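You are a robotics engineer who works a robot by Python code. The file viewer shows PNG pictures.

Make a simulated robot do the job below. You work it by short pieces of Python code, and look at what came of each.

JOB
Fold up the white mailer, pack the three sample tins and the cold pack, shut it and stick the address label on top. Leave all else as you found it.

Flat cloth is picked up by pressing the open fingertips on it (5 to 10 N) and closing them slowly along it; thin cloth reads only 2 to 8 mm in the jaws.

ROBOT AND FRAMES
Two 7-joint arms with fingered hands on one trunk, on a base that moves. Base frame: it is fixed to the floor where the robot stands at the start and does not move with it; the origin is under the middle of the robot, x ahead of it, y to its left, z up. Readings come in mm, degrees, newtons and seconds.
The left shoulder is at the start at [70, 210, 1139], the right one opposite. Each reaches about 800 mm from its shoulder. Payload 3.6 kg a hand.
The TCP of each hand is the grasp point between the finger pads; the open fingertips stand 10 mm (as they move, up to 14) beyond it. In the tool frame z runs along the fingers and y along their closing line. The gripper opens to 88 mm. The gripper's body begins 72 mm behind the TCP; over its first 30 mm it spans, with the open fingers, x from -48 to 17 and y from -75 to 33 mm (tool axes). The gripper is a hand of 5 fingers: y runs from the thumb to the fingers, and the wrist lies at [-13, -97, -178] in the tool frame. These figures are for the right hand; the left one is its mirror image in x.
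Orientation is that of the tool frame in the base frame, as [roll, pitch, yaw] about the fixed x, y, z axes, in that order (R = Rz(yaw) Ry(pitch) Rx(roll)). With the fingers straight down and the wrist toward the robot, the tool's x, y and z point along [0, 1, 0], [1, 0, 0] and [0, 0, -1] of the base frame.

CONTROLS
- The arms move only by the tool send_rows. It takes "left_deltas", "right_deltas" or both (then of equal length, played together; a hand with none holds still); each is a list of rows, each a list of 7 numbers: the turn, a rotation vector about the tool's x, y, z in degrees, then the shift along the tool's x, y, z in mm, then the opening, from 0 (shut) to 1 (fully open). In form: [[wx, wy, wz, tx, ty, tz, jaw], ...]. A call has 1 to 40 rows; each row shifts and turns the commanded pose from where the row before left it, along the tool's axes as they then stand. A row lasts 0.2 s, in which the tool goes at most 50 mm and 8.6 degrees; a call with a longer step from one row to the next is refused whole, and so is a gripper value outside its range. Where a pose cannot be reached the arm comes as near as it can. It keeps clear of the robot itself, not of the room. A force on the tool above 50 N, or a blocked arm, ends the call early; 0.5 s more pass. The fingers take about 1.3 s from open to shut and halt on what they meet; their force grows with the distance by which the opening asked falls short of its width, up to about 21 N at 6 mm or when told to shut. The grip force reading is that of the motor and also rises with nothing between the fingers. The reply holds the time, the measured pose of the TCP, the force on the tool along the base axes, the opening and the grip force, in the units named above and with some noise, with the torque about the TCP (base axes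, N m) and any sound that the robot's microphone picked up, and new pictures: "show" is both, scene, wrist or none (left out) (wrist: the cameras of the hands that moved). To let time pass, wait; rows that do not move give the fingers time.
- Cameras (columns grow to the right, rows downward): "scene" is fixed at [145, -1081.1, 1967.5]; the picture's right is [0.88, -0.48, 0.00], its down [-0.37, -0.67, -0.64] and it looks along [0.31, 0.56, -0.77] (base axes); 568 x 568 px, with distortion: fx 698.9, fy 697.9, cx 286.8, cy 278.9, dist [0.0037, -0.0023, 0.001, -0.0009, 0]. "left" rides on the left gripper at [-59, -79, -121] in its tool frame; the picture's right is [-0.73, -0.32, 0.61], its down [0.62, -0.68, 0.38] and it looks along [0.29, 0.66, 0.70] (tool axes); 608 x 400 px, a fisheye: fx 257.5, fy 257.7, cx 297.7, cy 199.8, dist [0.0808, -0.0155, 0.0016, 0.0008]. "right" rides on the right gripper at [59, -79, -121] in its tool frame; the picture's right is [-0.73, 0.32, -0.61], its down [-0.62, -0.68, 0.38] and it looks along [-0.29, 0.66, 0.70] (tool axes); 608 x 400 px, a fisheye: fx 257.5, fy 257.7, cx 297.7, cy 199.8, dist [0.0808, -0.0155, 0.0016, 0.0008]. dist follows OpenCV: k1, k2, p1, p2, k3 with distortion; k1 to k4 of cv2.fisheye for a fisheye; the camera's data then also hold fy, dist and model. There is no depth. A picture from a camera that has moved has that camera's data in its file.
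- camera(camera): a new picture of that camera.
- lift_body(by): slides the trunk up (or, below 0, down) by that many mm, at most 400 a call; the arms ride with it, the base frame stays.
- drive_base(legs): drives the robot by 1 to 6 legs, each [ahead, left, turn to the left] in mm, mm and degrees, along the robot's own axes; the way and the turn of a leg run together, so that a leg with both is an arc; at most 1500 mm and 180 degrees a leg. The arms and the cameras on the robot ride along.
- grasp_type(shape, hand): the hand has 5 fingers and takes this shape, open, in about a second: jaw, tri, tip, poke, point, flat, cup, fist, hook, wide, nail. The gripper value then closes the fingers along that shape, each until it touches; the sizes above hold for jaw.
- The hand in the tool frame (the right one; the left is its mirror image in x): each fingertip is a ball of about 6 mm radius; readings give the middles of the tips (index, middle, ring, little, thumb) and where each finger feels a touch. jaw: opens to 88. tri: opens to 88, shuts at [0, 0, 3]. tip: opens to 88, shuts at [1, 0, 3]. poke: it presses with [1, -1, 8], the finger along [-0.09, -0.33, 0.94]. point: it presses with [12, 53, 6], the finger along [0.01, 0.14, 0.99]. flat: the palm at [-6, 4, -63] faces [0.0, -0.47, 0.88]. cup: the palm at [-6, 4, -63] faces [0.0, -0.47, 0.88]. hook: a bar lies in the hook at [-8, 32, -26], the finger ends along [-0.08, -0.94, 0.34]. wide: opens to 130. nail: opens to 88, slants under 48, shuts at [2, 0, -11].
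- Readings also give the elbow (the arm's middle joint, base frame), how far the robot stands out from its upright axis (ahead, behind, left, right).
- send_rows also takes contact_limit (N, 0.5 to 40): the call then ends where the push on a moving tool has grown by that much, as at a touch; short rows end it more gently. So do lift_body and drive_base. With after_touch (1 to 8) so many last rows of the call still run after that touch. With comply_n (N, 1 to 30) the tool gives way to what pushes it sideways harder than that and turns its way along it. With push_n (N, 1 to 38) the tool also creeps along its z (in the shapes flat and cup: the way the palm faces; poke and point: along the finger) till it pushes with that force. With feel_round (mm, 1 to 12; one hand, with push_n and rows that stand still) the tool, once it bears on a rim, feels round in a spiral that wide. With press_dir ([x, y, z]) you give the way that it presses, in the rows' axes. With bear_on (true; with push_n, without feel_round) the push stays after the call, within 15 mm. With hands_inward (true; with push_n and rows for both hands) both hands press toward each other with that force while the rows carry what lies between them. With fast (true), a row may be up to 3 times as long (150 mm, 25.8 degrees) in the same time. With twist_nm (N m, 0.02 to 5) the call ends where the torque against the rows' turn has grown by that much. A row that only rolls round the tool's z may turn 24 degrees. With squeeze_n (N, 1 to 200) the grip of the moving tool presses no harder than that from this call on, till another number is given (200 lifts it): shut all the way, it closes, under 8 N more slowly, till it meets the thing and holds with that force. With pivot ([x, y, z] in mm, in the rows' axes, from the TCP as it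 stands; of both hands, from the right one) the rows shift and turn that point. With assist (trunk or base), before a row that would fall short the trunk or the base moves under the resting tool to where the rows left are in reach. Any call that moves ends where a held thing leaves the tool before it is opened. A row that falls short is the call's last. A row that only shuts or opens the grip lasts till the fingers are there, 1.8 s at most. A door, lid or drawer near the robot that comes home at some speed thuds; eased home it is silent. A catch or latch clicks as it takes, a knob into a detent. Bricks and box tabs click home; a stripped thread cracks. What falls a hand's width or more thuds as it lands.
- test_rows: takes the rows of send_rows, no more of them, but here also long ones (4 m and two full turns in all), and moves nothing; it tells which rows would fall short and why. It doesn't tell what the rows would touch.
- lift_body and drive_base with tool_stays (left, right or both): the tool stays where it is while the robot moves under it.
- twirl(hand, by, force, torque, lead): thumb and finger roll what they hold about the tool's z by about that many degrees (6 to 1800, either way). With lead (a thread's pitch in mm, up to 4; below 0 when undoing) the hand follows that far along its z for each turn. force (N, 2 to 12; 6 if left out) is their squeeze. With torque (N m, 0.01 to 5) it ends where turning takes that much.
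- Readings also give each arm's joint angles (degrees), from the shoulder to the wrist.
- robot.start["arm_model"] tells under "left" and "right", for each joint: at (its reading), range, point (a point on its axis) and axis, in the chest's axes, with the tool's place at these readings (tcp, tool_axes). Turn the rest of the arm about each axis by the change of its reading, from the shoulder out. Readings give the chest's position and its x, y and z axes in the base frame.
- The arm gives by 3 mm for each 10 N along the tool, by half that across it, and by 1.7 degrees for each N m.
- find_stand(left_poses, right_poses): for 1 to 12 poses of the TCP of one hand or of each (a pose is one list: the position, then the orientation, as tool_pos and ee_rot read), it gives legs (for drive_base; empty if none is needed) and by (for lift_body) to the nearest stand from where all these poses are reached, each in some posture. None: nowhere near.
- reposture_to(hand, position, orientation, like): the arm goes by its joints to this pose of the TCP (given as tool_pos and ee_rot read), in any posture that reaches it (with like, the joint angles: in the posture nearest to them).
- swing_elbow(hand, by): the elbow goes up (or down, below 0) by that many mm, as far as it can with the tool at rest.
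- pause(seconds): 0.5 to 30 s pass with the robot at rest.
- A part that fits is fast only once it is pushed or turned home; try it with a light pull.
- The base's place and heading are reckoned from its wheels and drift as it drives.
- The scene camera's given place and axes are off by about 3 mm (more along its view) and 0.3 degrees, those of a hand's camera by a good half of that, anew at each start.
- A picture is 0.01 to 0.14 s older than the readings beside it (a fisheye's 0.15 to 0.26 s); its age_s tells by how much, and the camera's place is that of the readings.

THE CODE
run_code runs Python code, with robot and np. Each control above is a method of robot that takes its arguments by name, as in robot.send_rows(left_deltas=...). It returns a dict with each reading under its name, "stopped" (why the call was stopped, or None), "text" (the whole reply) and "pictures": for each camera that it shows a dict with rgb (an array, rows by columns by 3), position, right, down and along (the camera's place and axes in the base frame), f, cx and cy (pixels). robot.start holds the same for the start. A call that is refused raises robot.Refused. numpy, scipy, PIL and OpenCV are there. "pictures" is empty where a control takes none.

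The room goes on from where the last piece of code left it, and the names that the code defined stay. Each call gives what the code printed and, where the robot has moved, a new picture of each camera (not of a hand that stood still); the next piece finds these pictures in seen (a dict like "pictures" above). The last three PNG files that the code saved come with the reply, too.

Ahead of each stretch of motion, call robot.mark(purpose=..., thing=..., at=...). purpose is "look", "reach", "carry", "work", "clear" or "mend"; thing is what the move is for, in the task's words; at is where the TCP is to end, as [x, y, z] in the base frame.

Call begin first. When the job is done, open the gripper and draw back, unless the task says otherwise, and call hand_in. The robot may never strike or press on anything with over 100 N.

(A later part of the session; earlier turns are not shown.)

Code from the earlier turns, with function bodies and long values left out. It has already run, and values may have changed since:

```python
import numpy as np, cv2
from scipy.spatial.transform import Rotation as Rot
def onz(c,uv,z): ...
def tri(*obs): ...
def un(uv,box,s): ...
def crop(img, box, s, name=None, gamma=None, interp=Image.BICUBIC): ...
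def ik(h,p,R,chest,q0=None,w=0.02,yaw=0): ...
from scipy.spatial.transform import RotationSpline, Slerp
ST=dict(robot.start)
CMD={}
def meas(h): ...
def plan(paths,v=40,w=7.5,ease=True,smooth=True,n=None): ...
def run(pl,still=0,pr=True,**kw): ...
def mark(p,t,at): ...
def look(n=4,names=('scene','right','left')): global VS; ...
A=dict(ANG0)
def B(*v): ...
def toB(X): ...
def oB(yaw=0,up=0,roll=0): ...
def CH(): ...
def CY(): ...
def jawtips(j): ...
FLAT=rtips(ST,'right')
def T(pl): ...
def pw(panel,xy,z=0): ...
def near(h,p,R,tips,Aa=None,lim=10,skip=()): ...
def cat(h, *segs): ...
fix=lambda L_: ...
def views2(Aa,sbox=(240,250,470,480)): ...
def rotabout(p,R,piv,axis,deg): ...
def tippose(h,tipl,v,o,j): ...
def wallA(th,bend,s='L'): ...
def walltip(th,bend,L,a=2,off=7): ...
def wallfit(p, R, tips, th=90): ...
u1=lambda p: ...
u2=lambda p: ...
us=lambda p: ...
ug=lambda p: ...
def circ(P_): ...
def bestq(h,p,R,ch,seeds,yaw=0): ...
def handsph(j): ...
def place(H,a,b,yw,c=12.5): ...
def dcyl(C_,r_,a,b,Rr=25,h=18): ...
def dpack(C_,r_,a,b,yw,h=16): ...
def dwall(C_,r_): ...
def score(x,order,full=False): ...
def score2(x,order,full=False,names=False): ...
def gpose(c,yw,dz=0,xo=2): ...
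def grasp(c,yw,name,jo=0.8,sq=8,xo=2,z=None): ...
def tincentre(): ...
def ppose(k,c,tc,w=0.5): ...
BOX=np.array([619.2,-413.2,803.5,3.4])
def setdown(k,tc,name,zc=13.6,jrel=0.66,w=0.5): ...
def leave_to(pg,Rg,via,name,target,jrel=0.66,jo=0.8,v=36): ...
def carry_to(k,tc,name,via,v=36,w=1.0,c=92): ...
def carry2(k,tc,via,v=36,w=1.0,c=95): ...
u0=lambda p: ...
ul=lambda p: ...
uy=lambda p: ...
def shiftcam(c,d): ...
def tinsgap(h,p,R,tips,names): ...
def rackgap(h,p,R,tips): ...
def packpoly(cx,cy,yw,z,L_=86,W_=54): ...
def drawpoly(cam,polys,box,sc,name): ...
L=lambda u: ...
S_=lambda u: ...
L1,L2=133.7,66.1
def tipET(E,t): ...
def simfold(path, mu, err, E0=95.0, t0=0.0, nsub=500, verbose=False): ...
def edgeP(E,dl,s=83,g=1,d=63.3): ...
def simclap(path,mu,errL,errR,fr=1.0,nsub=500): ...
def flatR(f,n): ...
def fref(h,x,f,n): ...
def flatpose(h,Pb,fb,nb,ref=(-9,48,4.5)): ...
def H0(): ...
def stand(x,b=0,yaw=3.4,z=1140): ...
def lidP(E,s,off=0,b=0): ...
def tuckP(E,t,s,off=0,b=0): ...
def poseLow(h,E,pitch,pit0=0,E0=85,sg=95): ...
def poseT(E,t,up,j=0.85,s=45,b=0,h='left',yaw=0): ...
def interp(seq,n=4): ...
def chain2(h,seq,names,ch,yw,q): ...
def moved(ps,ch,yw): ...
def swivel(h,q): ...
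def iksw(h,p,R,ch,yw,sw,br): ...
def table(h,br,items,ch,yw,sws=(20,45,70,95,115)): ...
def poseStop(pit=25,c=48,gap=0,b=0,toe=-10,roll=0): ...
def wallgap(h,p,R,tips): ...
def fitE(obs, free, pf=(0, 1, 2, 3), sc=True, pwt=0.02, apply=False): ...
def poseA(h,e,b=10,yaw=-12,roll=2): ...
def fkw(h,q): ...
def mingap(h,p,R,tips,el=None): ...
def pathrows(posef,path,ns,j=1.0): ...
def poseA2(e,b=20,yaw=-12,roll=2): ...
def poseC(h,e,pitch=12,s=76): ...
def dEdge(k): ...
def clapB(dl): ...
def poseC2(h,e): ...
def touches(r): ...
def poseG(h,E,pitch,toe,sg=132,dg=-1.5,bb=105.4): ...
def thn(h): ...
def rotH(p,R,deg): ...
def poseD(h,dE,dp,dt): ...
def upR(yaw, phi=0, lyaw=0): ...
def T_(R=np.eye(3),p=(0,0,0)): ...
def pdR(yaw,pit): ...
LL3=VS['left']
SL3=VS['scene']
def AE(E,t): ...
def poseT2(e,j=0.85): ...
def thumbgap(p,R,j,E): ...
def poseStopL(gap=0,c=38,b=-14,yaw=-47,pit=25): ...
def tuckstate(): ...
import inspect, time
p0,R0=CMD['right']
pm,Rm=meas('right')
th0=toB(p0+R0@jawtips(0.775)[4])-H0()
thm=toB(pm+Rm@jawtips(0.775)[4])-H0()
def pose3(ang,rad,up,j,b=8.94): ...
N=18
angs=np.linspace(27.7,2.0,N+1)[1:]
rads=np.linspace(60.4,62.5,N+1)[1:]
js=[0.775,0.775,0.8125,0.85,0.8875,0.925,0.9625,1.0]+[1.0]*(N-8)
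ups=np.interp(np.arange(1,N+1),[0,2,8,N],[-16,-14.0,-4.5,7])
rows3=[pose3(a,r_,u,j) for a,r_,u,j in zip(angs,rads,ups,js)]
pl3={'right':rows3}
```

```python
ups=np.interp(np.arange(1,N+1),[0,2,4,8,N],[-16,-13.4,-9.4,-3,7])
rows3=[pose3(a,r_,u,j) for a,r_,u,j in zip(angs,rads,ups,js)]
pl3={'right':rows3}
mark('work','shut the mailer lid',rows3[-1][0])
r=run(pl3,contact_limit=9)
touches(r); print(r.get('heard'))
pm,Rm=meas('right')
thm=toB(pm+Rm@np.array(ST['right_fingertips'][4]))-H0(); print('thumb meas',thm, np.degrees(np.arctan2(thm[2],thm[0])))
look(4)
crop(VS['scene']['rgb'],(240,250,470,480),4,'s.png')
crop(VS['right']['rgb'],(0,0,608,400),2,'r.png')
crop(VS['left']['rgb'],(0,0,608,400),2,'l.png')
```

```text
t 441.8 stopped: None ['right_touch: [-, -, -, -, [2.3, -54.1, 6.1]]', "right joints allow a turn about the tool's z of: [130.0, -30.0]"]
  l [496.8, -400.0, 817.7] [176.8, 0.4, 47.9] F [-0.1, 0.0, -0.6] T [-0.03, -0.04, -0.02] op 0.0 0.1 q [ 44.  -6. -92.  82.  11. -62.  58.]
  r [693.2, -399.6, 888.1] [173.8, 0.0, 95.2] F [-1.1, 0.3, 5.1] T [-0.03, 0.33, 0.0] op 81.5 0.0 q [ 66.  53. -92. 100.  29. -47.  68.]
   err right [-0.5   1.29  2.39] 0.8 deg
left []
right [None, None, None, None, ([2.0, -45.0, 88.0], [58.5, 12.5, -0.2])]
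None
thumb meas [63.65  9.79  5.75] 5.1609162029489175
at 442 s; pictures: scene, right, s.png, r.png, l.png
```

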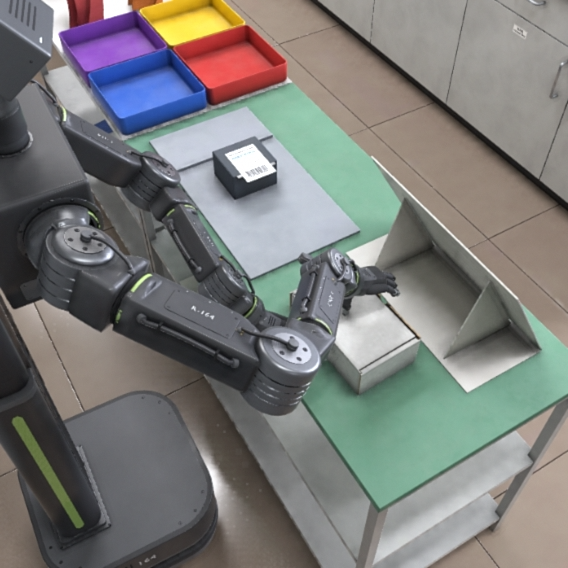

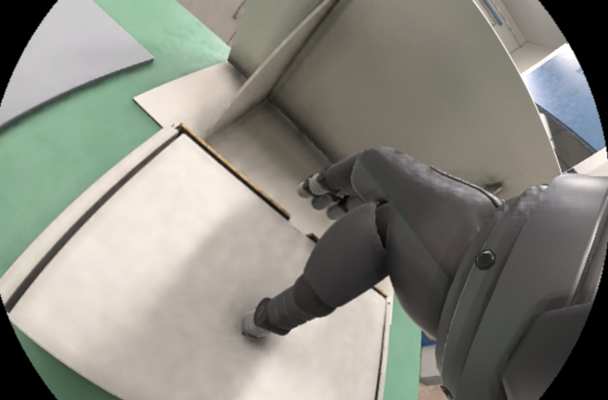

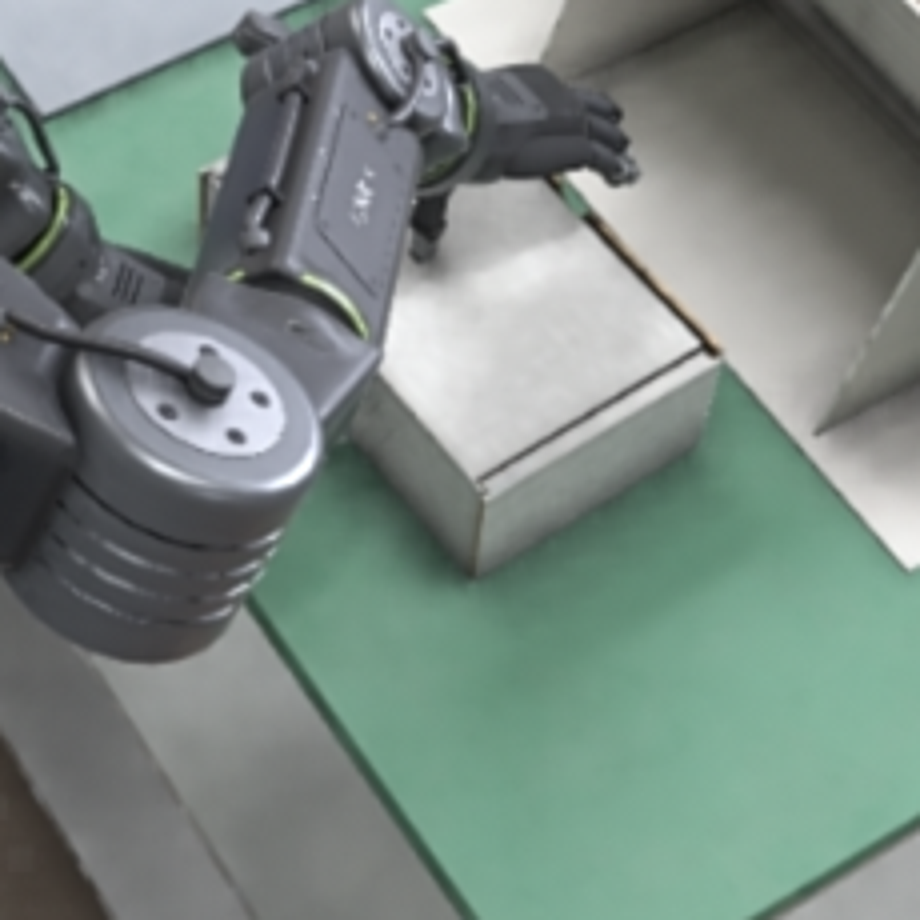

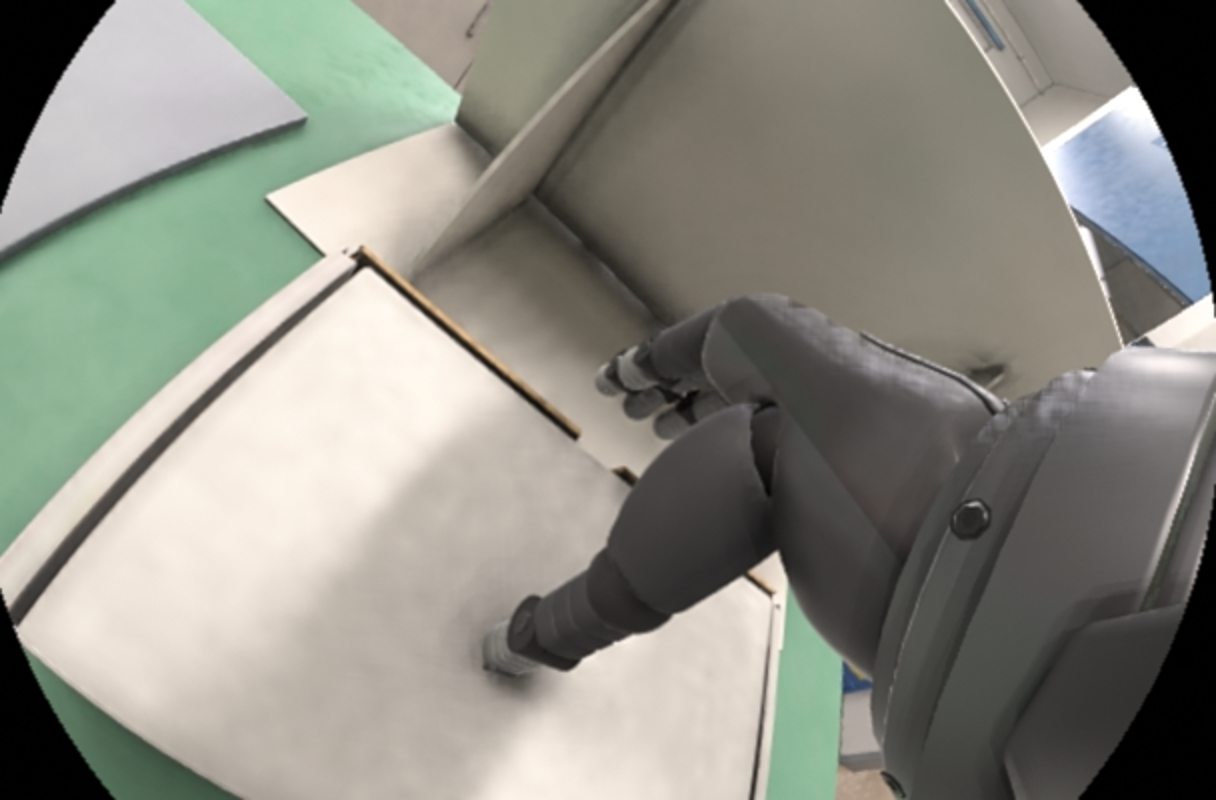

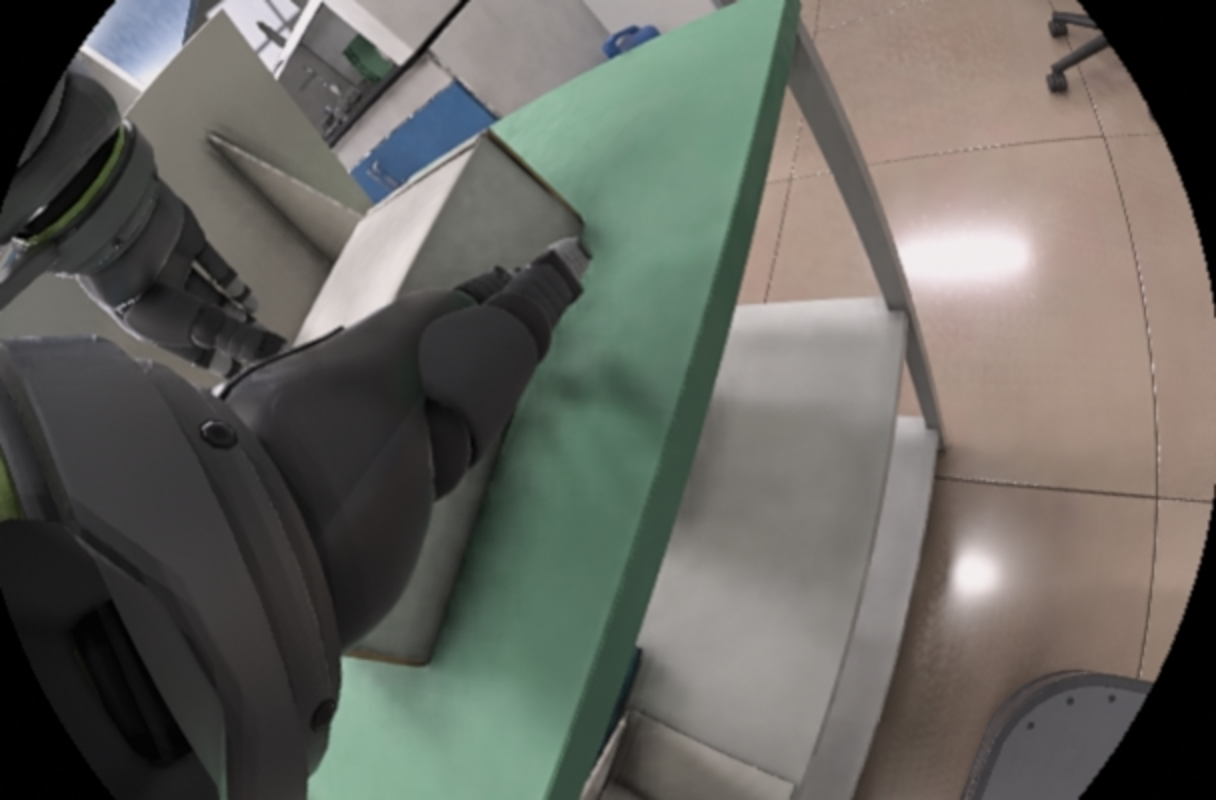

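```python
p,R=CMD['right']
rows=[(p+np.array([0,0,-d]),R,1.0) for d in (0.8,1.6,2.4,3.2,4.0,4.8)]
mark('work','shut the mailer lid',rows[-1][0])
r=run({'right':rows},contact_limit=6)
touches(r); print(r.get('heard'))
pm,Rm=meas('right')
thm=toB(pm+Rm@np.array(ST['right_fingertips'][4]))-H0(); print('thumb meas',thm, np.degrees(np.arctan2(thm[2],thm[0])))
look(4)
crop(VS['scene']['rgb'],(280,280,440,410),6,'s.png')
crop(VS['right']['rgb'],(0,0,608,400),2,'r.png')
```

```text
t 444.0 stopped: stopped in row 6 (right hand): the force on the tool changed by as much as was asked; the commanded pose now lies on the row's line, as far along as the tool got ['right_touch: [-, -, -, -, [2.6, -52.8, 6.9]]', "right joints allow a turn about the tool's z of: [130.0, -30.0]", "stopped in row 6 (right hand): the force on the tool changed by as much as was asked; the commanded pose now lies on the row's line, as far along as the tool got"]
  l [498.3, -399.4, 818.4] [176.8, 0.4, 47.9] F [-0.3, -0.2, -0.2] T [0.0, -0.03, 0.01] op 0.0 0.0 q [ 44.  -6. -92.  82.  12. -62.  58.]
  r [692.0, -401.0, 886.0] [174.0, 0.1, 95.3] F [-0.5, -0.6, 0.6] T [0.01, 0.09, 0.0] op 79.2 0.1 q [ 67.  53. -94. 100.  29. -46.  69.]
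left []
right [None, None, None, None, ([3.0, -43.0, 88.0], [58.5, 11.4, -2.8])]
None
thumb meas [63.45  9.11  3.43] 3.0970439223118977
at 445 s; pictures: scene, s.png, r.png
```

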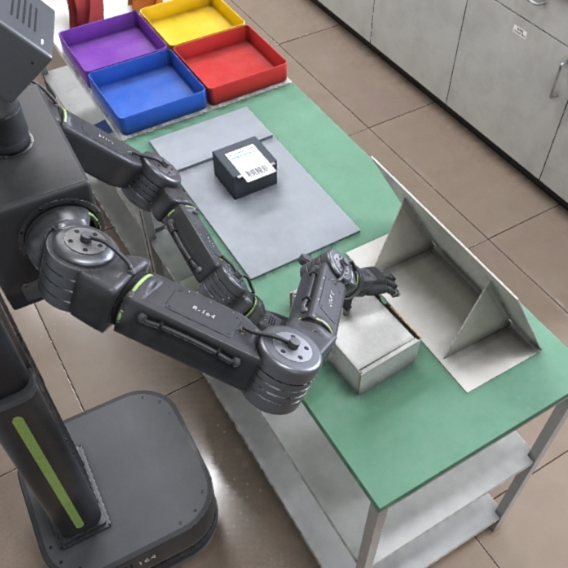

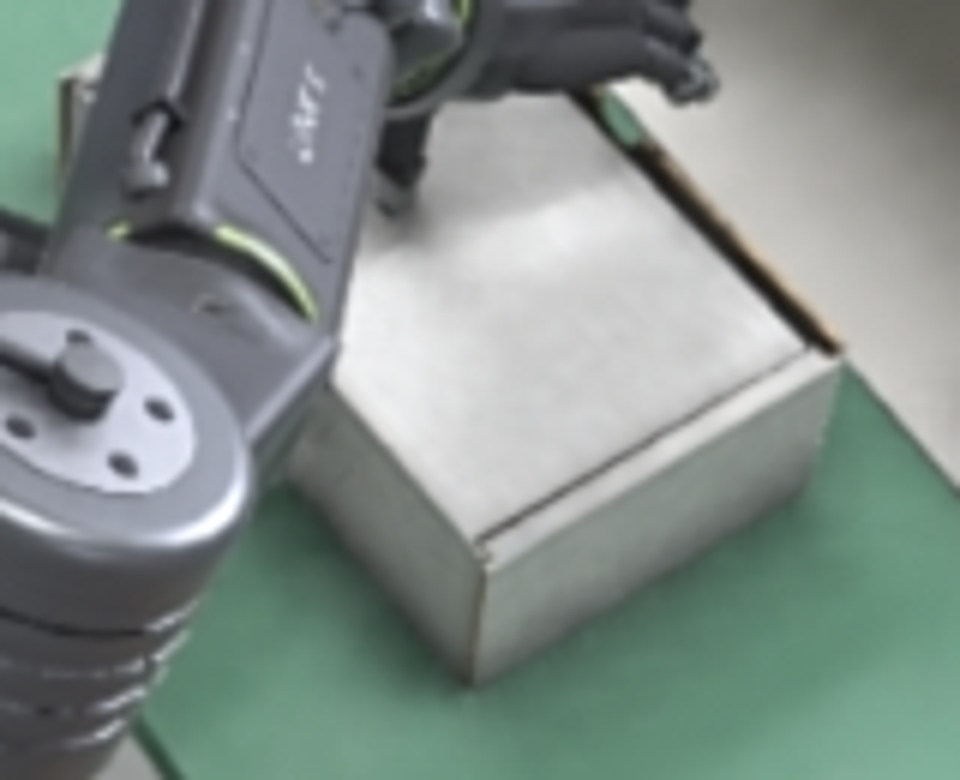

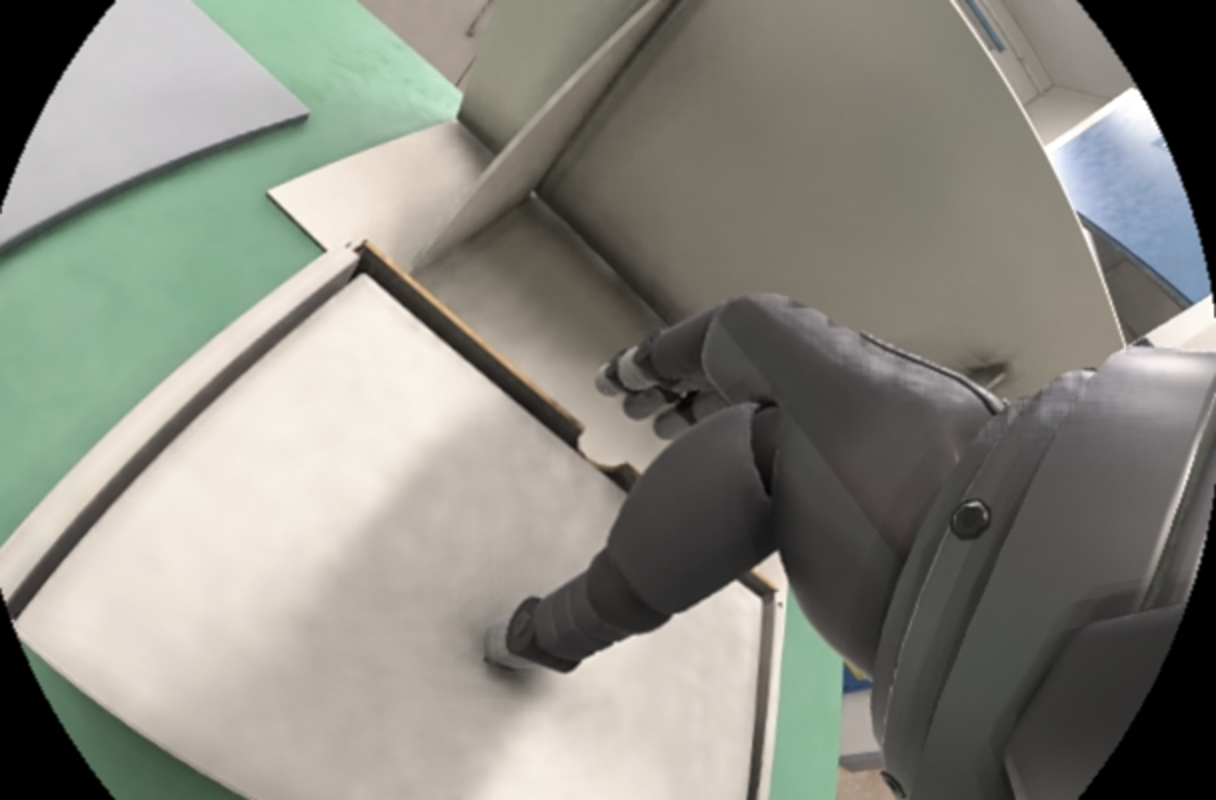

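```python
look(8)
crop(VS['scene']['rgb'],(200,125,290,205),11,'s.png')
crop(LL3['rgb'],(235,270,395,400),7,'l3.png')
print(LL3['position'], VS['scene']['position'], SL3['position'])
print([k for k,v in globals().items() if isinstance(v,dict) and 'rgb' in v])
```

```text
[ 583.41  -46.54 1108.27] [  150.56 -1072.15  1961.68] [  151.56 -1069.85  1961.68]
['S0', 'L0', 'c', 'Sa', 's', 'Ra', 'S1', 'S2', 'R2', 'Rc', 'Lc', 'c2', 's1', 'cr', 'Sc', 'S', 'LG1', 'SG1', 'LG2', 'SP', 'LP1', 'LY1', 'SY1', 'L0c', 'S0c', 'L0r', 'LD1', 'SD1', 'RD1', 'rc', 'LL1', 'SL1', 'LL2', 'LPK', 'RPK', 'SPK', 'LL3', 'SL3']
at 448 s; pictures: s.png, l3.png
```

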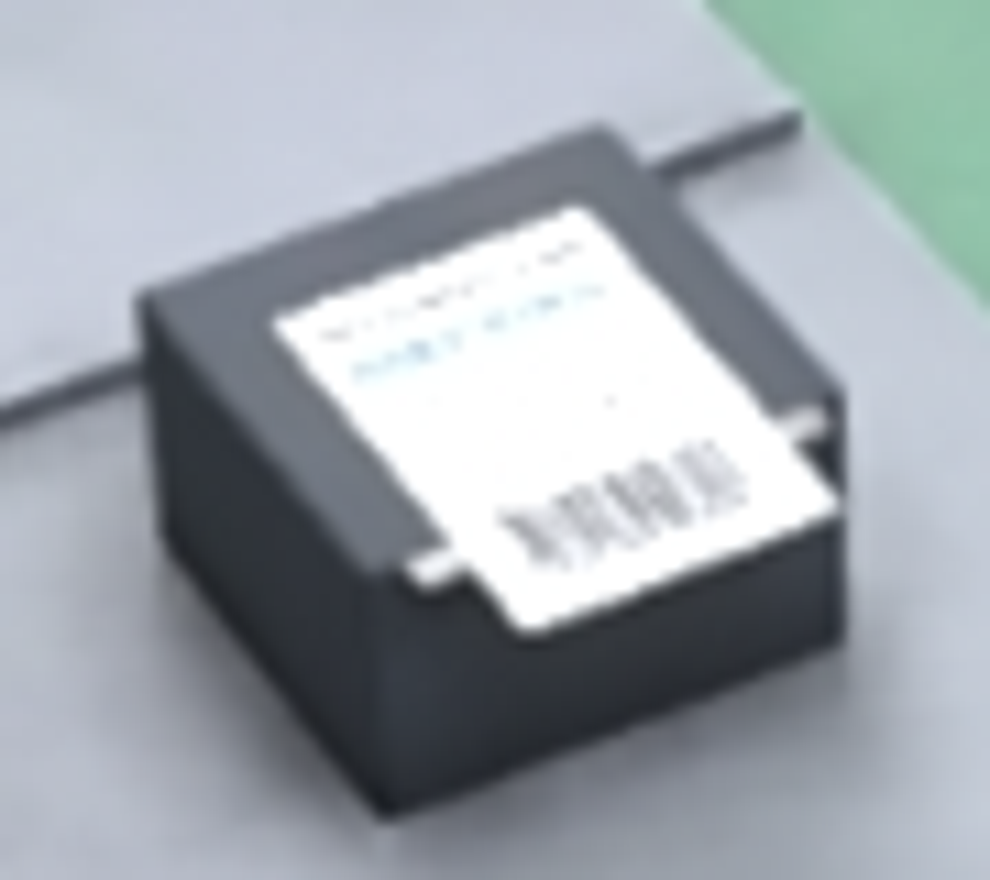

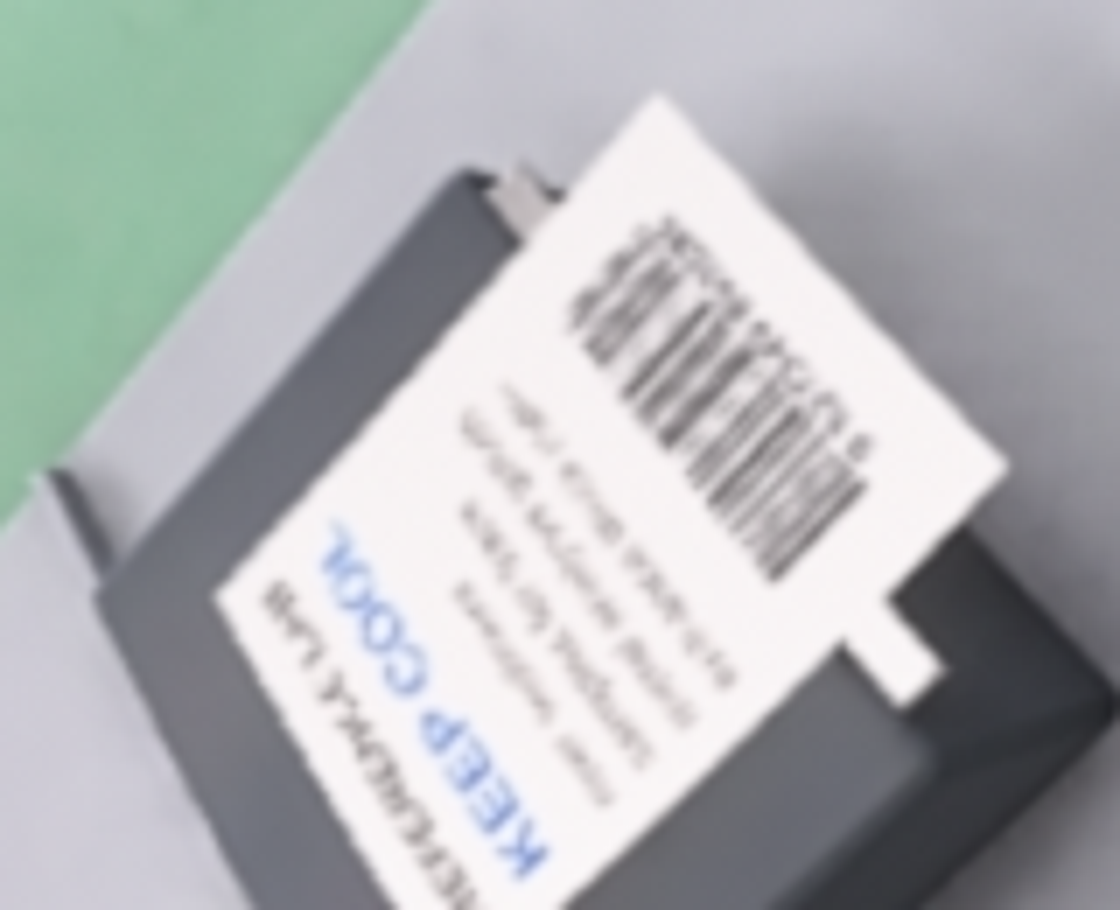

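```python
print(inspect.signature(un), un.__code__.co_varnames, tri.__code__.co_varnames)
Sn=VS['scene']
def u_(uv,org,s): return (np.array(uv,float)+0.5)/s-0.5+np.array(org)
lab_l={'far_end':(660,92),'near_end':(1010,465),'far_top':(213,597),'barfar':(505,180),'barnear':(925,690)}
lab_s={'far_end':(848,505),'near_end':(525,640),'far_top':(580,203),'barfar':(825,420),'barnear':(415,578)}
def camM(c): return np.c_[c['right'],c['down'],c['along']]
def xfer(X,c0,c1): return np.array(c1['position'])+camM(c1)@(camM(c0).T@(np.array(X)-np.array(c0['position'])))
LAB={}
for k in lab_l:
    o=tri((LL3,u_(lab_l[k],(235,270),7)),(SL3,u_(lab_s[k],(200,125),11)))
    print(k,o)
    X=o[0] if isinstance(o,tuple) else o
    LAB[k]=xfer(X,SL3,Sn); print('   now',LAB[k], ' scene on z=882',onz(Sn,u_(lab_s[k],(200,125),11),882))
print(onz(Sn,u_((272,322),(200,125),11),882))
print(ST['robot x, y, heading'],ST['chest position'])
print(camM(SL3),camM(Sn))
```

```text
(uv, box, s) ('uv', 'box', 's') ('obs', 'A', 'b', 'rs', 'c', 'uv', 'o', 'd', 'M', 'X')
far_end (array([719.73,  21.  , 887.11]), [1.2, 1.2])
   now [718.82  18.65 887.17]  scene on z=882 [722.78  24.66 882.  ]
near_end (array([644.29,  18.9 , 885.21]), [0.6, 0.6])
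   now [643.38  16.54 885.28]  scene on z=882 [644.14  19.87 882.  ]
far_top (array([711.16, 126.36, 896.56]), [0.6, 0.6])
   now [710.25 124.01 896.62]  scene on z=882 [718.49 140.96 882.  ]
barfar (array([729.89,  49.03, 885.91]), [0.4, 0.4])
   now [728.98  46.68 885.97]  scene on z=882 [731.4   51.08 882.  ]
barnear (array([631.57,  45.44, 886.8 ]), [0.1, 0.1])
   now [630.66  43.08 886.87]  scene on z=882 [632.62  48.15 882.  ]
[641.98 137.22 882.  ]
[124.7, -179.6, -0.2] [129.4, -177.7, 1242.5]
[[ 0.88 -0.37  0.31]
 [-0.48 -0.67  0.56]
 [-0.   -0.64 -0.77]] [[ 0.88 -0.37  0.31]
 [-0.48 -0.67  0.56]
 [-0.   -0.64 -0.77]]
at 448 s; pictures: none, as the robot has not moved
```

```python
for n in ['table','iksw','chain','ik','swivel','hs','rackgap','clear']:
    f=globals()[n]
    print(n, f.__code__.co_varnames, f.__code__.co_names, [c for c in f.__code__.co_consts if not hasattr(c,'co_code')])
print(CH,CY,ST['left_elbow'],ST['right_elbow'],ST['right_joint angles'])
print(upR(80,0,0)); print(upR(80,20,0)); print(upR(80,20,5))
print([ (j['range']) for j in robot.start['arm_model']['right']['joints']] if 'joints' in robot.start['arm_model']['right'] else robot.start['arm_model']['right'])
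```

```text
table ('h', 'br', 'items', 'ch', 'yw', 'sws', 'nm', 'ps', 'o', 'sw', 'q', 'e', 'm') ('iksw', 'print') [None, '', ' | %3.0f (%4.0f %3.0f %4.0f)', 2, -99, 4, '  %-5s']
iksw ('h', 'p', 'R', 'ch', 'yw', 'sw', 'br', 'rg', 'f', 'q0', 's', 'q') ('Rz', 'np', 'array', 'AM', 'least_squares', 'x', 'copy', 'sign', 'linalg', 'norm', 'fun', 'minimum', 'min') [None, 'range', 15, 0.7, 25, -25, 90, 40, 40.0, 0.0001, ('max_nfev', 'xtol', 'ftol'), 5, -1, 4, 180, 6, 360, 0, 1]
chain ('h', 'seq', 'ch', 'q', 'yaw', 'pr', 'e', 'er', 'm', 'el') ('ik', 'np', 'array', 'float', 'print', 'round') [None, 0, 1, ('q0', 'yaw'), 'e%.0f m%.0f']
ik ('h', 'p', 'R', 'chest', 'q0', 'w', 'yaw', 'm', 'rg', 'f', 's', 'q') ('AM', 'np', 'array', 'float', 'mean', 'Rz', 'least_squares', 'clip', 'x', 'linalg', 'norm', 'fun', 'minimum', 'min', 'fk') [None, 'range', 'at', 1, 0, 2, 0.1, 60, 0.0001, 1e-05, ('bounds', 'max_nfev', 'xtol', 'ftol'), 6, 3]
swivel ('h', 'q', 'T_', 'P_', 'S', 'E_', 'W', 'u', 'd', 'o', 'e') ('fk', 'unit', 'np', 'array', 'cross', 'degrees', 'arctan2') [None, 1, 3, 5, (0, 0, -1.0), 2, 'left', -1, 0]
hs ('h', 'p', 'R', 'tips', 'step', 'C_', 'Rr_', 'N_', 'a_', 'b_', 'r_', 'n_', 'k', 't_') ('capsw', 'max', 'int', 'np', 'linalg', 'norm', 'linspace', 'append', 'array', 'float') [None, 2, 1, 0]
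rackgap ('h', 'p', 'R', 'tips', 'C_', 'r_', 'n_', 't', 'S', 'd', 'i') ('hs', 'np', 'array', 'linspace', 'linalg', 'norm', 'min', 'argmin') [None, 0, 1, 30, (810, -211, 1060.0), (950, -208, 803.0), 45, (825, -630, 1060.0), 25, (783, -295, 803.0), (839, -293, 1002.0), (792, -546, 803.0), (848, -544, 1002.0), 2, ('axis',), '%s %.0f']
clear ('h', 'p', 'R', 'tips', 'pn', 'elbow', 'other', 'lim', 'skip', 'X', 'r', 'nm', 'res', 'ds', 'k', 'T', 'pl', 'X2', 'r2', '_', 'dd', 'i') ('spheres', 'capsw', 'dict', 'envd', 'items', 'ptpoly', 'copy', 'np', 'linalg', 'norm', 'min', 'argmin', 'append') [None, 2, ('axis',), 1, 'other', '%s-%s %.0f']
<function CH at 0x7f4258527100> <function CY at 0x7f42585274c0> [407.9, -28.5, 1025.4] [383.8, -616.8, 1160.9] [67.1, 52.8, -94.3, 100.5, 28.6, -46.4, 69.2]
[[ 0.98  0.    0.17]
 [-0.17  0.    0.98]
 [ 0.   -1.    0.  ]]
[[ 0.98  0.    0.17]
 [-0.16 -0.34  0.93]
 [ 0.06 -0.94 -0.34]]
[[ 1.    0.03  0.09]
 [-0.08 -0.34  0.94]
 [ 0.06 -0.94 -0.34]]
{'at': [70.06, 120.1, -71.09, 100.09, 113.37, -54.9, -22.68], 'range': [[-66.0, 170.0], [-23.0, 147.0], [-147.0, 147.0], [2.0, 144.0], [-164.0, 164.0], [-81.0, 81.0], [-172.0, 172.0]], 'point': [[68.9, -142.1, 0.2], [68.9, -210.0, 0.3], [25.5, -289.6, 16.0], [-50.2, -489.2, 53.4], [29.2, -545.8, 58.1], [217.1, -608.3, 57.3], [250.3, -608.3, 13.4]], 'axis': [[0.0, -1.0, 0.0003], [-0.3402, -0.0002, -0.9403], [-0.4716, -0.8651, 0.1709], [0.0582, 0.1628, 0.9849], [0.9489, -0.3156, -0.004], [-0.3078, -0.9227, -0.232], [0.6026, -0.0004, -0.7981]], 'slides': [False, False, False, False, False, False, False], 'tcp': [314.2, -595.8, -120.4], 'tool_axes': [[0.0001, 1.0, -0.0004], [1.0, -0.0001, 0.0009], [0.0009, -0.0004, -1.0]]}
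at 448 s; pictures: none, as the robot has not moved
```

```python
print(CH(),CY())
items=[]
for yw in (55,65,75,85):
    items.append(('pick%d'%yw,(np.array([681,29,885.]),upR(yw))))
    items.append(('lift%d'%yw,(np.array([681,-10,950.]),upR(yw))))
    items.append(('plc%d'%yw,(B(0,-48,92),upR(yw+3,20,95))))
    items.append(('plc0%d'%yw,(B(0,-48,100),upR(yw+3,10,95))))
for br in (-1,1):
    print('branch',br)
    try: table('right',br,items,CH(),CY())
    except Exception as e: print('ERR',e); break
print(swivel('right',np.array(ST['right_joint angles'])))
```

```text
[ 129.4 -177.7 1242.5] -0.4010639059667059
branch -1
  pick55  |   3 (  26 -41  169) |   1 (  31 -34 -171) |  23 (  31 -27 -147) |  21 (  22 -20 -115) |  16 (   7 -17  -81)
  lift55  |   1 (  27 -55  171) |   2 (  33 -46 -170) |  23 (  35 -36 -149) |  32 (  30 -27 -121) |  23 (  16 -21  -90)
  plc55  | -99 (  39 -106    9) | -99 (  63 -104   11) | -99 (  87 -102   11) | -99 ( 112 -99   11) | -99 ( 132 -97   10)
  plc055  | -99 (  36 -111   13) | -99 (  62 -109   15) | -99 (  86 -107   16) | -99 ( 111 -104   16) | -99 ( 131 -102   15)
  pick65  |  14 (  42 -43  148) |  10 (  53 -34  162) |  -6 (  60 -23  178) |  13 (  59 -11 -159) |  17 (   4  -4  -86)
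  lift65  |  18 (  40 -57  154) |   3 (  50 -45  169) |  -3 (  56 -32 -175) |  19 (  55 -18 -153) |  24 (  28  -9 -110)
  plc65  | -99 (  32 -106    3) | -99 (  56 -105    5) | -99 (  82 -102    6) | -99 ( 106 -100    6) | -99 ( 125 -98    5)
  plc065  | -99 (  29 -112    6) | -99 (  55 -110    8) | -99 (  80 -108    9) | -99 ( 104 -105    9) | -99 ( 125 -103    8)
  pick75  |  13 (  56 -48  129) |  20 (  73 -38  137) |  23 (  92 -26  139) |  21 ( 124 -15  129) | -15 ( 179 -10   91)
  lift75  |  19 (  52 -61  139) |  24 (  66 -48  148) |  17 (  81 -33  155) |  17 ( 101 -18  155) |  16 ( 148  -7  123)
  plc75  | -99 (  24 -107   -3) | -99 (  49 -105   -1) | -99 (  75 -103    0) | -99 ( 100 -100    1) | -99 ( 119 -98   -0)
  plc075  | -99 (  23 -112   -1) | -99 (  48 -110    1) | -99 (  73 -108    2) | -99 ( 100 -105    2) | -99 ( 118 -103    2)
  pick85  |  10 (  66 -55  112) |  16 (  88 -46  114) |  19 ( 113 -37  112) |  18 ( 145 -29  101) | -13 ( 177 -27   86)
  lift85  |  15 (  61 -66  125) |  27 (  79 -54  130) |  32 ( 100 -40  130) |  31 ( 130 -28  120) |  -3 ( 167 -22   97)
  plc85  | -99 (  17 -106   -9) | -99 (  43 -105   -7) | -99 (  68 -103   -5) | -99 (  93 -100   -5) | -99 ( 113 -98   -5)
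  plc085  | -99 (  15 -111   -9) | -99 (  41 -110   -6) | -99 (  66 -108   -5) | -99 (  92 -105   -4) | -99 ( 112 -103   -5)
branch 1
  pick55  |  10 (-154  41  -11) |  15 (-149  34    9) |  15 (-149  27   33) |   6 (-158  20   65) |  -9 (-173  17   99)
  lift55  |  11 (-153  55   -9) |  17 (-147  46   10) |  19 (-145  36   31) |  14 (-150  27   59) |  -0 (-164  21   90)
  plc55  | -99 (-143 106 -171) | -99 (-117 104 -169) | -99 ( -92 102 -169) | -99 ( -68  99 -169) | -99 ( -48  97 -170)
  plc055  | -99 (-144 111 -167) | -99 (-119 109 -165) | -99 ( -93 107 -164) | -99 ( -69 104 -164) | -99 ( -47 102 -166)
  pick65  |  14 (-138  43  -32) |  21 (-127  34  -18) |  24 (-120  23   -2) |  22 (-121  11   21) | -12 (-176   4   94)
  lift65  |  20 (-140  57  -26) |  30 (-130  45  -11) |  35 (-124  32    5) |  33 (-125  18   27) |  12 (-152   9   70)
  plc65  | -99 (-150 106 -177) | -99 (-124 105 -175) | -99 ( -99 102 -174) | -99 ( -74 100 -174) | -99 ( -54  98 -175)
  plc065  | -99 (-151 112 -174) | -99 (-126 110 -172) | -99 (-100 108 -171) | -99 ( -75 105 -171) | -99 ( -51 103 -172)
  pick75  |  13 (-124  48  -51) |  20 (-107  38  -43) |  23 ( -88  26  -41) |  21 ( -56  15  -51) |  17 (  -1  10  -89)
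  lift75  |  19 (-128  61  -41) |  29 (-114  48  -32) |  34 ( -99  33  -25) |  33 ( -79  18  -25) |  25 ( -32   7  -57)
  plc75  | -99 (-156 107  177) | -99 (-131 105  179) | -99 (-105 103 -180) | -99 ( -79 100 -180) | -99 ( -61  98  180)
  plc075  | -99 (-158 112  179) | -99 (-132 110 -179) | -99 (-107 108 -178) | -99 ( -82 105 -177) | -99 ( -62 103 -178)
  pick85  |  10 (-114  55  -68) |  16 ( -92  46  -66) |  19 ( -67  37  -68) |  18 ( -35  29  -79) |  15 (  -3  27  -94)
  lift85  |  15 (-119  66  -55) |  27 (-101  54  -50) |  32 ( -80  40  -50) |  31 ( -50  28  -60) |  25 ( -13  22  -83)
  plc85  | -99 (-162 106  171) | -99 (-137 105  173) | -99 (-112 103  175) | -99 ( -87 100  175) | -99 ( -67  98  175)
  plc085  | -99 (-165 111  171) | -99 (-139 110  174) | -99 (-113 108  175) | -99 ( -88 105  176) | -99 ( -69 103  175)
94.67600487000031
at 448 s; pictures: none, as the robot has not moved
```

```python
items=[]
for yw in (65,75,85):
    for ph in (10,20):
        items.append(('plc%d_%d'%(yw,ph),(B(0,-48,95),upR(yw,ph,5))))
    items.append(('over%d'%(yw),(B(0,-20,150),upR(yw,10,5))))
    items.append(('out%d'%(yw),(B(0,-90,105),upR(yw,20,5))))
table('right',-1,items,CH(),CY())
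print(upR(75,20,5), upR(75,0,5))
```

```text
plc65_10  | -13 (  62 -94   99) |   3 (  80 -78  104) |  19 (  99 -62  104) |  35 ( 122 -46   97) |  16 ( 148 -37   83)
  plc65_20  | -13 (  53 -94  101) |   2 (  70 -79  109) |  19 (  86 -62  113) |  37 ( 106 -44  111) |  29 ( 128 -31  100)
  over65  | -17 (  63 -98  110) |   1 (  80 -80  116) |  19 (  97 -62  116) |  37 ( 118 -44  109) |  20 ( 144 -33   94)
  out65  | -16 (  54 -97   96) |  -1 (  73 -82  103) |  16 (  91 -65  106) |  32 ( 111 -49  102) |  30 ( 134 -37   92)
  plc75_10  | -19 (  62 -100   90) |  -5 (  83 -86   94) |  10 ( 103 -71   94) |  24 ( 126 -57   87) |  15 ( 149 -49   76)
  plc75_20  | -20 (  54 -101   93) |  -5 (  73 -86  100) |  11 (  92 -70  102) |  27 ( 113 -54   98) |  30 ( 134 -43   89)
  over75  | -23 (  65 -104  102) |  -7 (  84 -88  106) |  10 ( 103 -71  105) |  26 ( 125 -55   98) |  17 ( 147 -46   85)
  out75  | -22 (  54 -103   88) |  -8 (  75 -89   94) |   7 (  95 -74   96) |  22 ( 116 -59   91) |  27 ( 137 -50   83)
  plc85_10  | -25 (  61 -106   81) | -12 (  83 -93   85) |   1 ( 105 -80   84) |  12 ( 128 -69   78) |  15 ( 149 -62   69)
  plc85_20  | -25 (  53 -106   85) | -12 (  74 -93   91) |   2 (  95 -79   92) |  16 ( 116 -65   88) |  26 ( 137 -55   80)
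  over85  | -29 (  65 -110   93) | -14 (  86 -95   97) |   1 ( 106 -80   95) |  15 ( 128 -66   88) |  16 ( 148 -58   78)
  out85  | -27 (  53 -108   79) | -15 (  75 -96   85) |  -2 (  96 -83   86) |  11 ( 119 -70   82) |  19 ( 138 -62   75)
[[ 0.98  0.03  0.18]
 [-0.16 -0.34  0.93]
 [ 0.09 -0.94 -0.33]] [[ 0.98  0.    0.17]
 [-0.17  0.    0.98]
 [ 0.   -1.    0.  ]]
at 448 s; pictures: none, as the robot has not moved
```

```python
p0,R0=CMD['right']
Rg=upR(76)
sl=Slerp([0,1],Rot.from_matrix([R0,Rg]))
def Rs(t): return sl([t]).as_matrix()[0]
print(np.degrees(Rot.from_matrix(Rg@R0.T).magnitude()), Rot.from_matrix(Rg@R0.T).as_rotvec())
wps=[(p0+np.array([-2,4,28.]),Rs(0.02),1.0),
     (np.array([668,-310,955.]),Rs(0.30),0.75),
     (np.array([660,-190,950.]),Rs(0.68),0.5),
     (np.array([664,-85,905.]),Rs(0.95),0.4),
     (np.array([672,-28,886.]),Rg,0.4)]
plA=plan({'right':wps},v=36,w=7.5)
print(len(plA['right']))
q=np.array(ST['right_joint angles'])
for p,R,j in plA['right']:
    q,e,er,m,el=(lambda o:(o+(None,)*5)[:5])(tuple(ik('right',p,R,CH(),q0=q,yaw=CY())))
    print(p.round(0),'%.2f'%j,near('right',p,R,jawtips(j),AE(-2,90),lim=25),rackgap('right',p,R,jawtips(j)),np.round(q), np.round(e,1), np.round(m) if m is not None else None)
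print(T(plA))
```

```text
134.51260208855064 [ 1.44  1.23 -1.39]
21
[ 691. -400.  899.] 1.00 ['F-t1 24', 'lid-t4 10'] t0 113 [ 62.  54. -86. 102.  31. -49.  64.] 0.0 [ 378. -619. 1148.]
[ 689. -395.  918.] 0.98 [] t0 115 [ 64.  54. -85. 103.  36. -52.  65.] 0.0 [ 380. -621. 1158.]
[ 685. -384.  930.] 0.93 [] t0 114 [ 69.  54. -88. 104.  43. -54.  69.] 0.0 [ 388. -619. 1171.]
[ 680. -366.  940.] 0.89 [] t0 111 [ 74.  52. -92. 104.  49. -55.  75.] 0.0 [ 398. -614. 1184.]
[ 675. -346.  949.] 0.84 [] t0 109 [ 78.  50. -95. 104.  55. -56.  82.] 0.0 [ 408. -607. 1196.]
[ 670. -324.  954.] 0.79 [] f0 107 [ 80.  48. -97. 103.  60. -56.  87.] 0.0 [ 418. -599. 1202.]
[ 667. -305.  955.] 0.74 [] f0 106 [ 81.  46. -97. 102.  64. -55.  92.] 0.0 [ 425. -592. 1203.]
[ 666. -288.  955.] 0.70 [] f0 107 [ 81.  45. -97. 100.  69. -55.  96.] 0.0 [ 430. -585. 1200.]
[ 664. -271.  954.] 0.67 [] f0 108 [ 80.  43. -96.  99.  72. -54. 101.] 0.0 [ 435. -578. 1196.]
[ 663. -253.  954.] 0.63 [] f0 110 [ 78.  41. -95.  97.  75. -53. 105.] 0.0 [ 439. -571. 1189.]
[ 661. -235.  953.] 0.59 [] f0 114 [ 76.  40. -93.  96.  78. -52. 109.] 0.0 [ 442. -565. 1181.]
[ 661. -217.  952.] 0.56 [] cam 119 [ 74.  38. -91.  95.  80. -51. 114.] 0.0 [ 444. -558. 1170.]
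[ 660. -200.  951.] 0.52 [] cam 112 [ 71.  37. -88.  93.  82. -50. 118.] 0.0 [ 444. -551. 1158.]
[ 660. -180.  949.] 0.49 [] cam 105 [ 68.  35. -85.  92.  82. -49. 122.] 0.0 [ 445. -542. 1143.]
[ 660. -158.  942.] 0.47 [] cam 98 [ 63.  32. -82.  90.  82. -48. 127.] 0.0 [ 443. -529. 1123.]
[ 661. -137.  931.] 0.45 [] cam 95 [ 57.  29. -76.  87.  80. -47. 130.] 0.0 [ 438. -513. 1096.]
[ 662. -116.  919.] 0.43 [] cam 96 [ 51.  25. -70.  84.  77. -48. 133.] 0.0 [ 427. -493. 1067.]
[663. -94. 909.] 0.41 [] cam 102 [ 44.  19. -62.  81.  73. -48. 135.] 0.0 [ 412. -467. 1037.]
[666. -65. 898.] 0.40 [] cam 111 [ 39.  13. -56.  76.  69. -49. 135.] 0.0 [ 402. -433. 1017.]
[670. -40. 890.] 0.40 [] cam 118 [ 38.   7. -55.  70.  68. -47. 135.] 0.0 [ 400. -405. 1012.]
[672. -28. 886.] 0.40 [] cam 122 [ 39.   5. -55.  68.  68. -46. 135.] 0.0 [ 402. -394. 1013.]
test 21 rows: every row is in reach
right fingertips at the last pose, as now bent (base frame): [[683.0, -27.0, 837.0], [669.0, -23.0, 836.0], [655.0, -22.0, 836.0], [638.0, -35.0, 838.0], [676.0, -27.0, 934.0]]
True
at 450 s; pictures: scene
```

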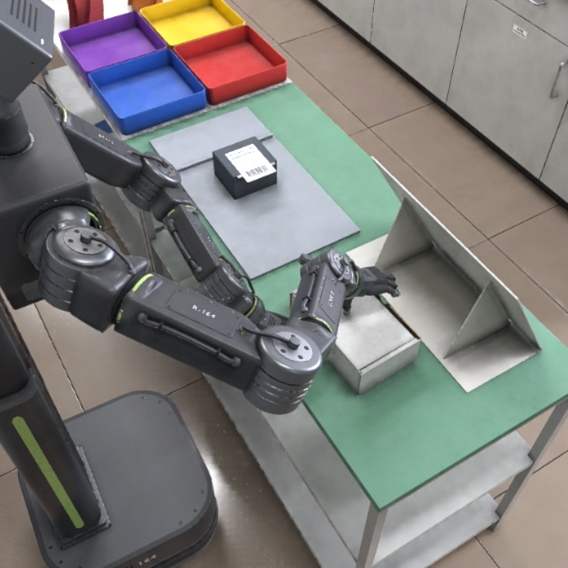

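```python
pl_,Rl_=CMD['left']
Rw=pdR(-45,15)
wl=[(pl_+np.array([-16,14,14.]),Rl_,1.0),(np.array([462,-310,875.]),pdR(-46,20),1.0),(np.array([455,-180,905.]),Rw,1.0)]
plL=plan({'left':wl},v=26,w=7.5)
nL=len(plL['left']); print(nL)
rowsL=plL['left']+[plL['left'][-1]]*(len(plA['right'])-nL)
plB={'right':plA['right'],'left':rowsL}
ql=np.array(ST['left_joint angles']); qr=np.array(ST['right_joint angles'])
def segd(a0,a1,b0,b1):
    t=np.linspace(0,1,15)[:,None]
    return np.linalg.norm((a0+(a1-a0)*t)[:,None]-(b0+(b1-b0)*t)[None],axis=2).min()
for (p,R,j),(p2,R2,j2) in zip(plB['right'],plB['left']):
    o=ik('right',p,R,CH(),q0=qr,yaw=CY()); qr=o[0]; er=o[-1]
    o2=ik('left',p2,R2,CH(),q0=ql,yaw=CY()); ql=o2[0]; el=o2[-1]
    wr=p+R@np.array([-13,-97,-178.]); wl_=p2+R2@np.array([13,-97,-178.])
    print(p2.round(0),np.round(ql),el.round(0),'d fore',round(segd(er,wr,el,wl_)),'d hand',round(min(segd(er,wr,wl_,p2),segd(wr,p,wl_,p2))), near('left',p2,R2,FLAT,AE(-2,90),lim=15))
print(T(plB))
```

```text
12
[ 490. -397.  822.] [ 46.  -5. -94.  85.  12. -64.  60.] [ 415.  -26. 1030.] d fore 205 d hand 200 ['B-t2 7', 'lid-f3 13']
[ 480. -386.  833.] [ 50.  -3. -98.  90.  14. -66.  66.] [ 430.  -16. 1044.] d fore 224 d hand 217 []
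[ 472. -367.  846.] [  55.    0. -102.   98.   14.  -67.   71.] [ 446.    4. 1060.] d fore 247 d hand 227 []
[ 467. -346.  859.] [  58.    4. -105.  105.   14.  -67.   74.] [ 458.   24. 1075.] d fore 265 d hand 228 []
[ 464. -325.  869.] [  60.    8. -106.  111.   12.  -68.   75.] [ 462.   48. 1082.] d fore 279 d hand 227 []
[ 461. -302.  878.] [  59.   14. -105.  117.   10.  -68.   74.] [ 458.   75. 1080.] d fore 293 d hand 223 []
[ 459. -278.  885.] [  57.   19. -103.  122.    8.  -69.   71.] [ 448.  103. 1074.] d fore 308 d hand 221 []
[ 458. -255.  892.] [ 53.  25. -99. 126.   6. -69.  67.] [ 429.  133. 1062.] d fore 324 d hand 220 []
[ 456. -231.  898.] [ 47.  30. -94. 130.   4. -68.  61.] [ 403.  161. 1051.] d fore 339 d hand 219 []
[ 455. -207.  902.] [ 41.  36. -89. 134.   3. -66.  56.] [ 376.  188. 1044.] d fore 355 d hand 219 []
[ 455. -189.  904.] [ 37.  40. -84. 136.   3. -63.  52.] [ 354.  207. 1041.] d fore 365 d hand 217 []
[ 455. -180.  905.] [ 34.  42. -81. 137.   3. -62.  50.] [ 342.  215. 1039.] d fore 366 d hand 214 []
[ 455. -180.  905.] [ 33.  42. -80. 137.   3. -62.  49.] [ 339.  215. 1037.] d fore 360 d hand 211 []
[ 455. -180.  905.] [ 32.  42. -80. 137.   3. -62.  49.] [ 337.  214. 1035.] d fore 352 d hand 210 []
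[ 455. -180.  905.] [ 32.  42. -80. 137.   3. -62.  49.] [ 337.  214. 1035.] d fore 341 d hand 208 []
[ 455. -180.  905.] [ 32.  42. -79. 137.   3. -62.  49.] [ 337.  214. 1035.] d fore 330 d hand 205 []
[ 455. -180.  905.] [ 32.  42. -79. 137.   3. -62.  49.] [ 336.  214. 1035.] d fore 319 d hand 200 []
[ 455. -180.  905.] [ 32.  42. -79. 137.   3. -62.  49.] [ 336.  214. 1035.] d fore 306 d hand 193 []
[ 455. -180.  905.] [ 32.  42. -79. 137.   3. -62.  49.] [ 336.  214. 1035.] d fore 287 d hand 178 []
[ 455. -180.  905.] [ 32.  42. -79. 137.   3. -62.  49.] [ 336.  214. 1035.] d fore 272 d hand 159 []
[ 455. -180.  905.] [ 32.  42. -79. 137.   3. -62.  49.] [ 336.  214. 1034.] d fore 265 d hand 151 []
test 21 rows: every row is in reach
left fingertips at the last pose, as now bent (base frame): [[503.0, -237.0, 942.0], [523.0, -230.0, 939.0], [530.0, -211.0, 939.0], [527.0, -184.0, 943.0], [460.0, -228.0, 953.0]]
right fingertips at the last pose, as now bent (base frame): [[683.0, -27.0, 837.0], [669.0, -23.0, 836.0], [655.0, -22.0, 836.0], [638.0, -35.0, 838.0], [676.0, -27.0, 934.0]]
True
at 452 s; pictures: scene
```

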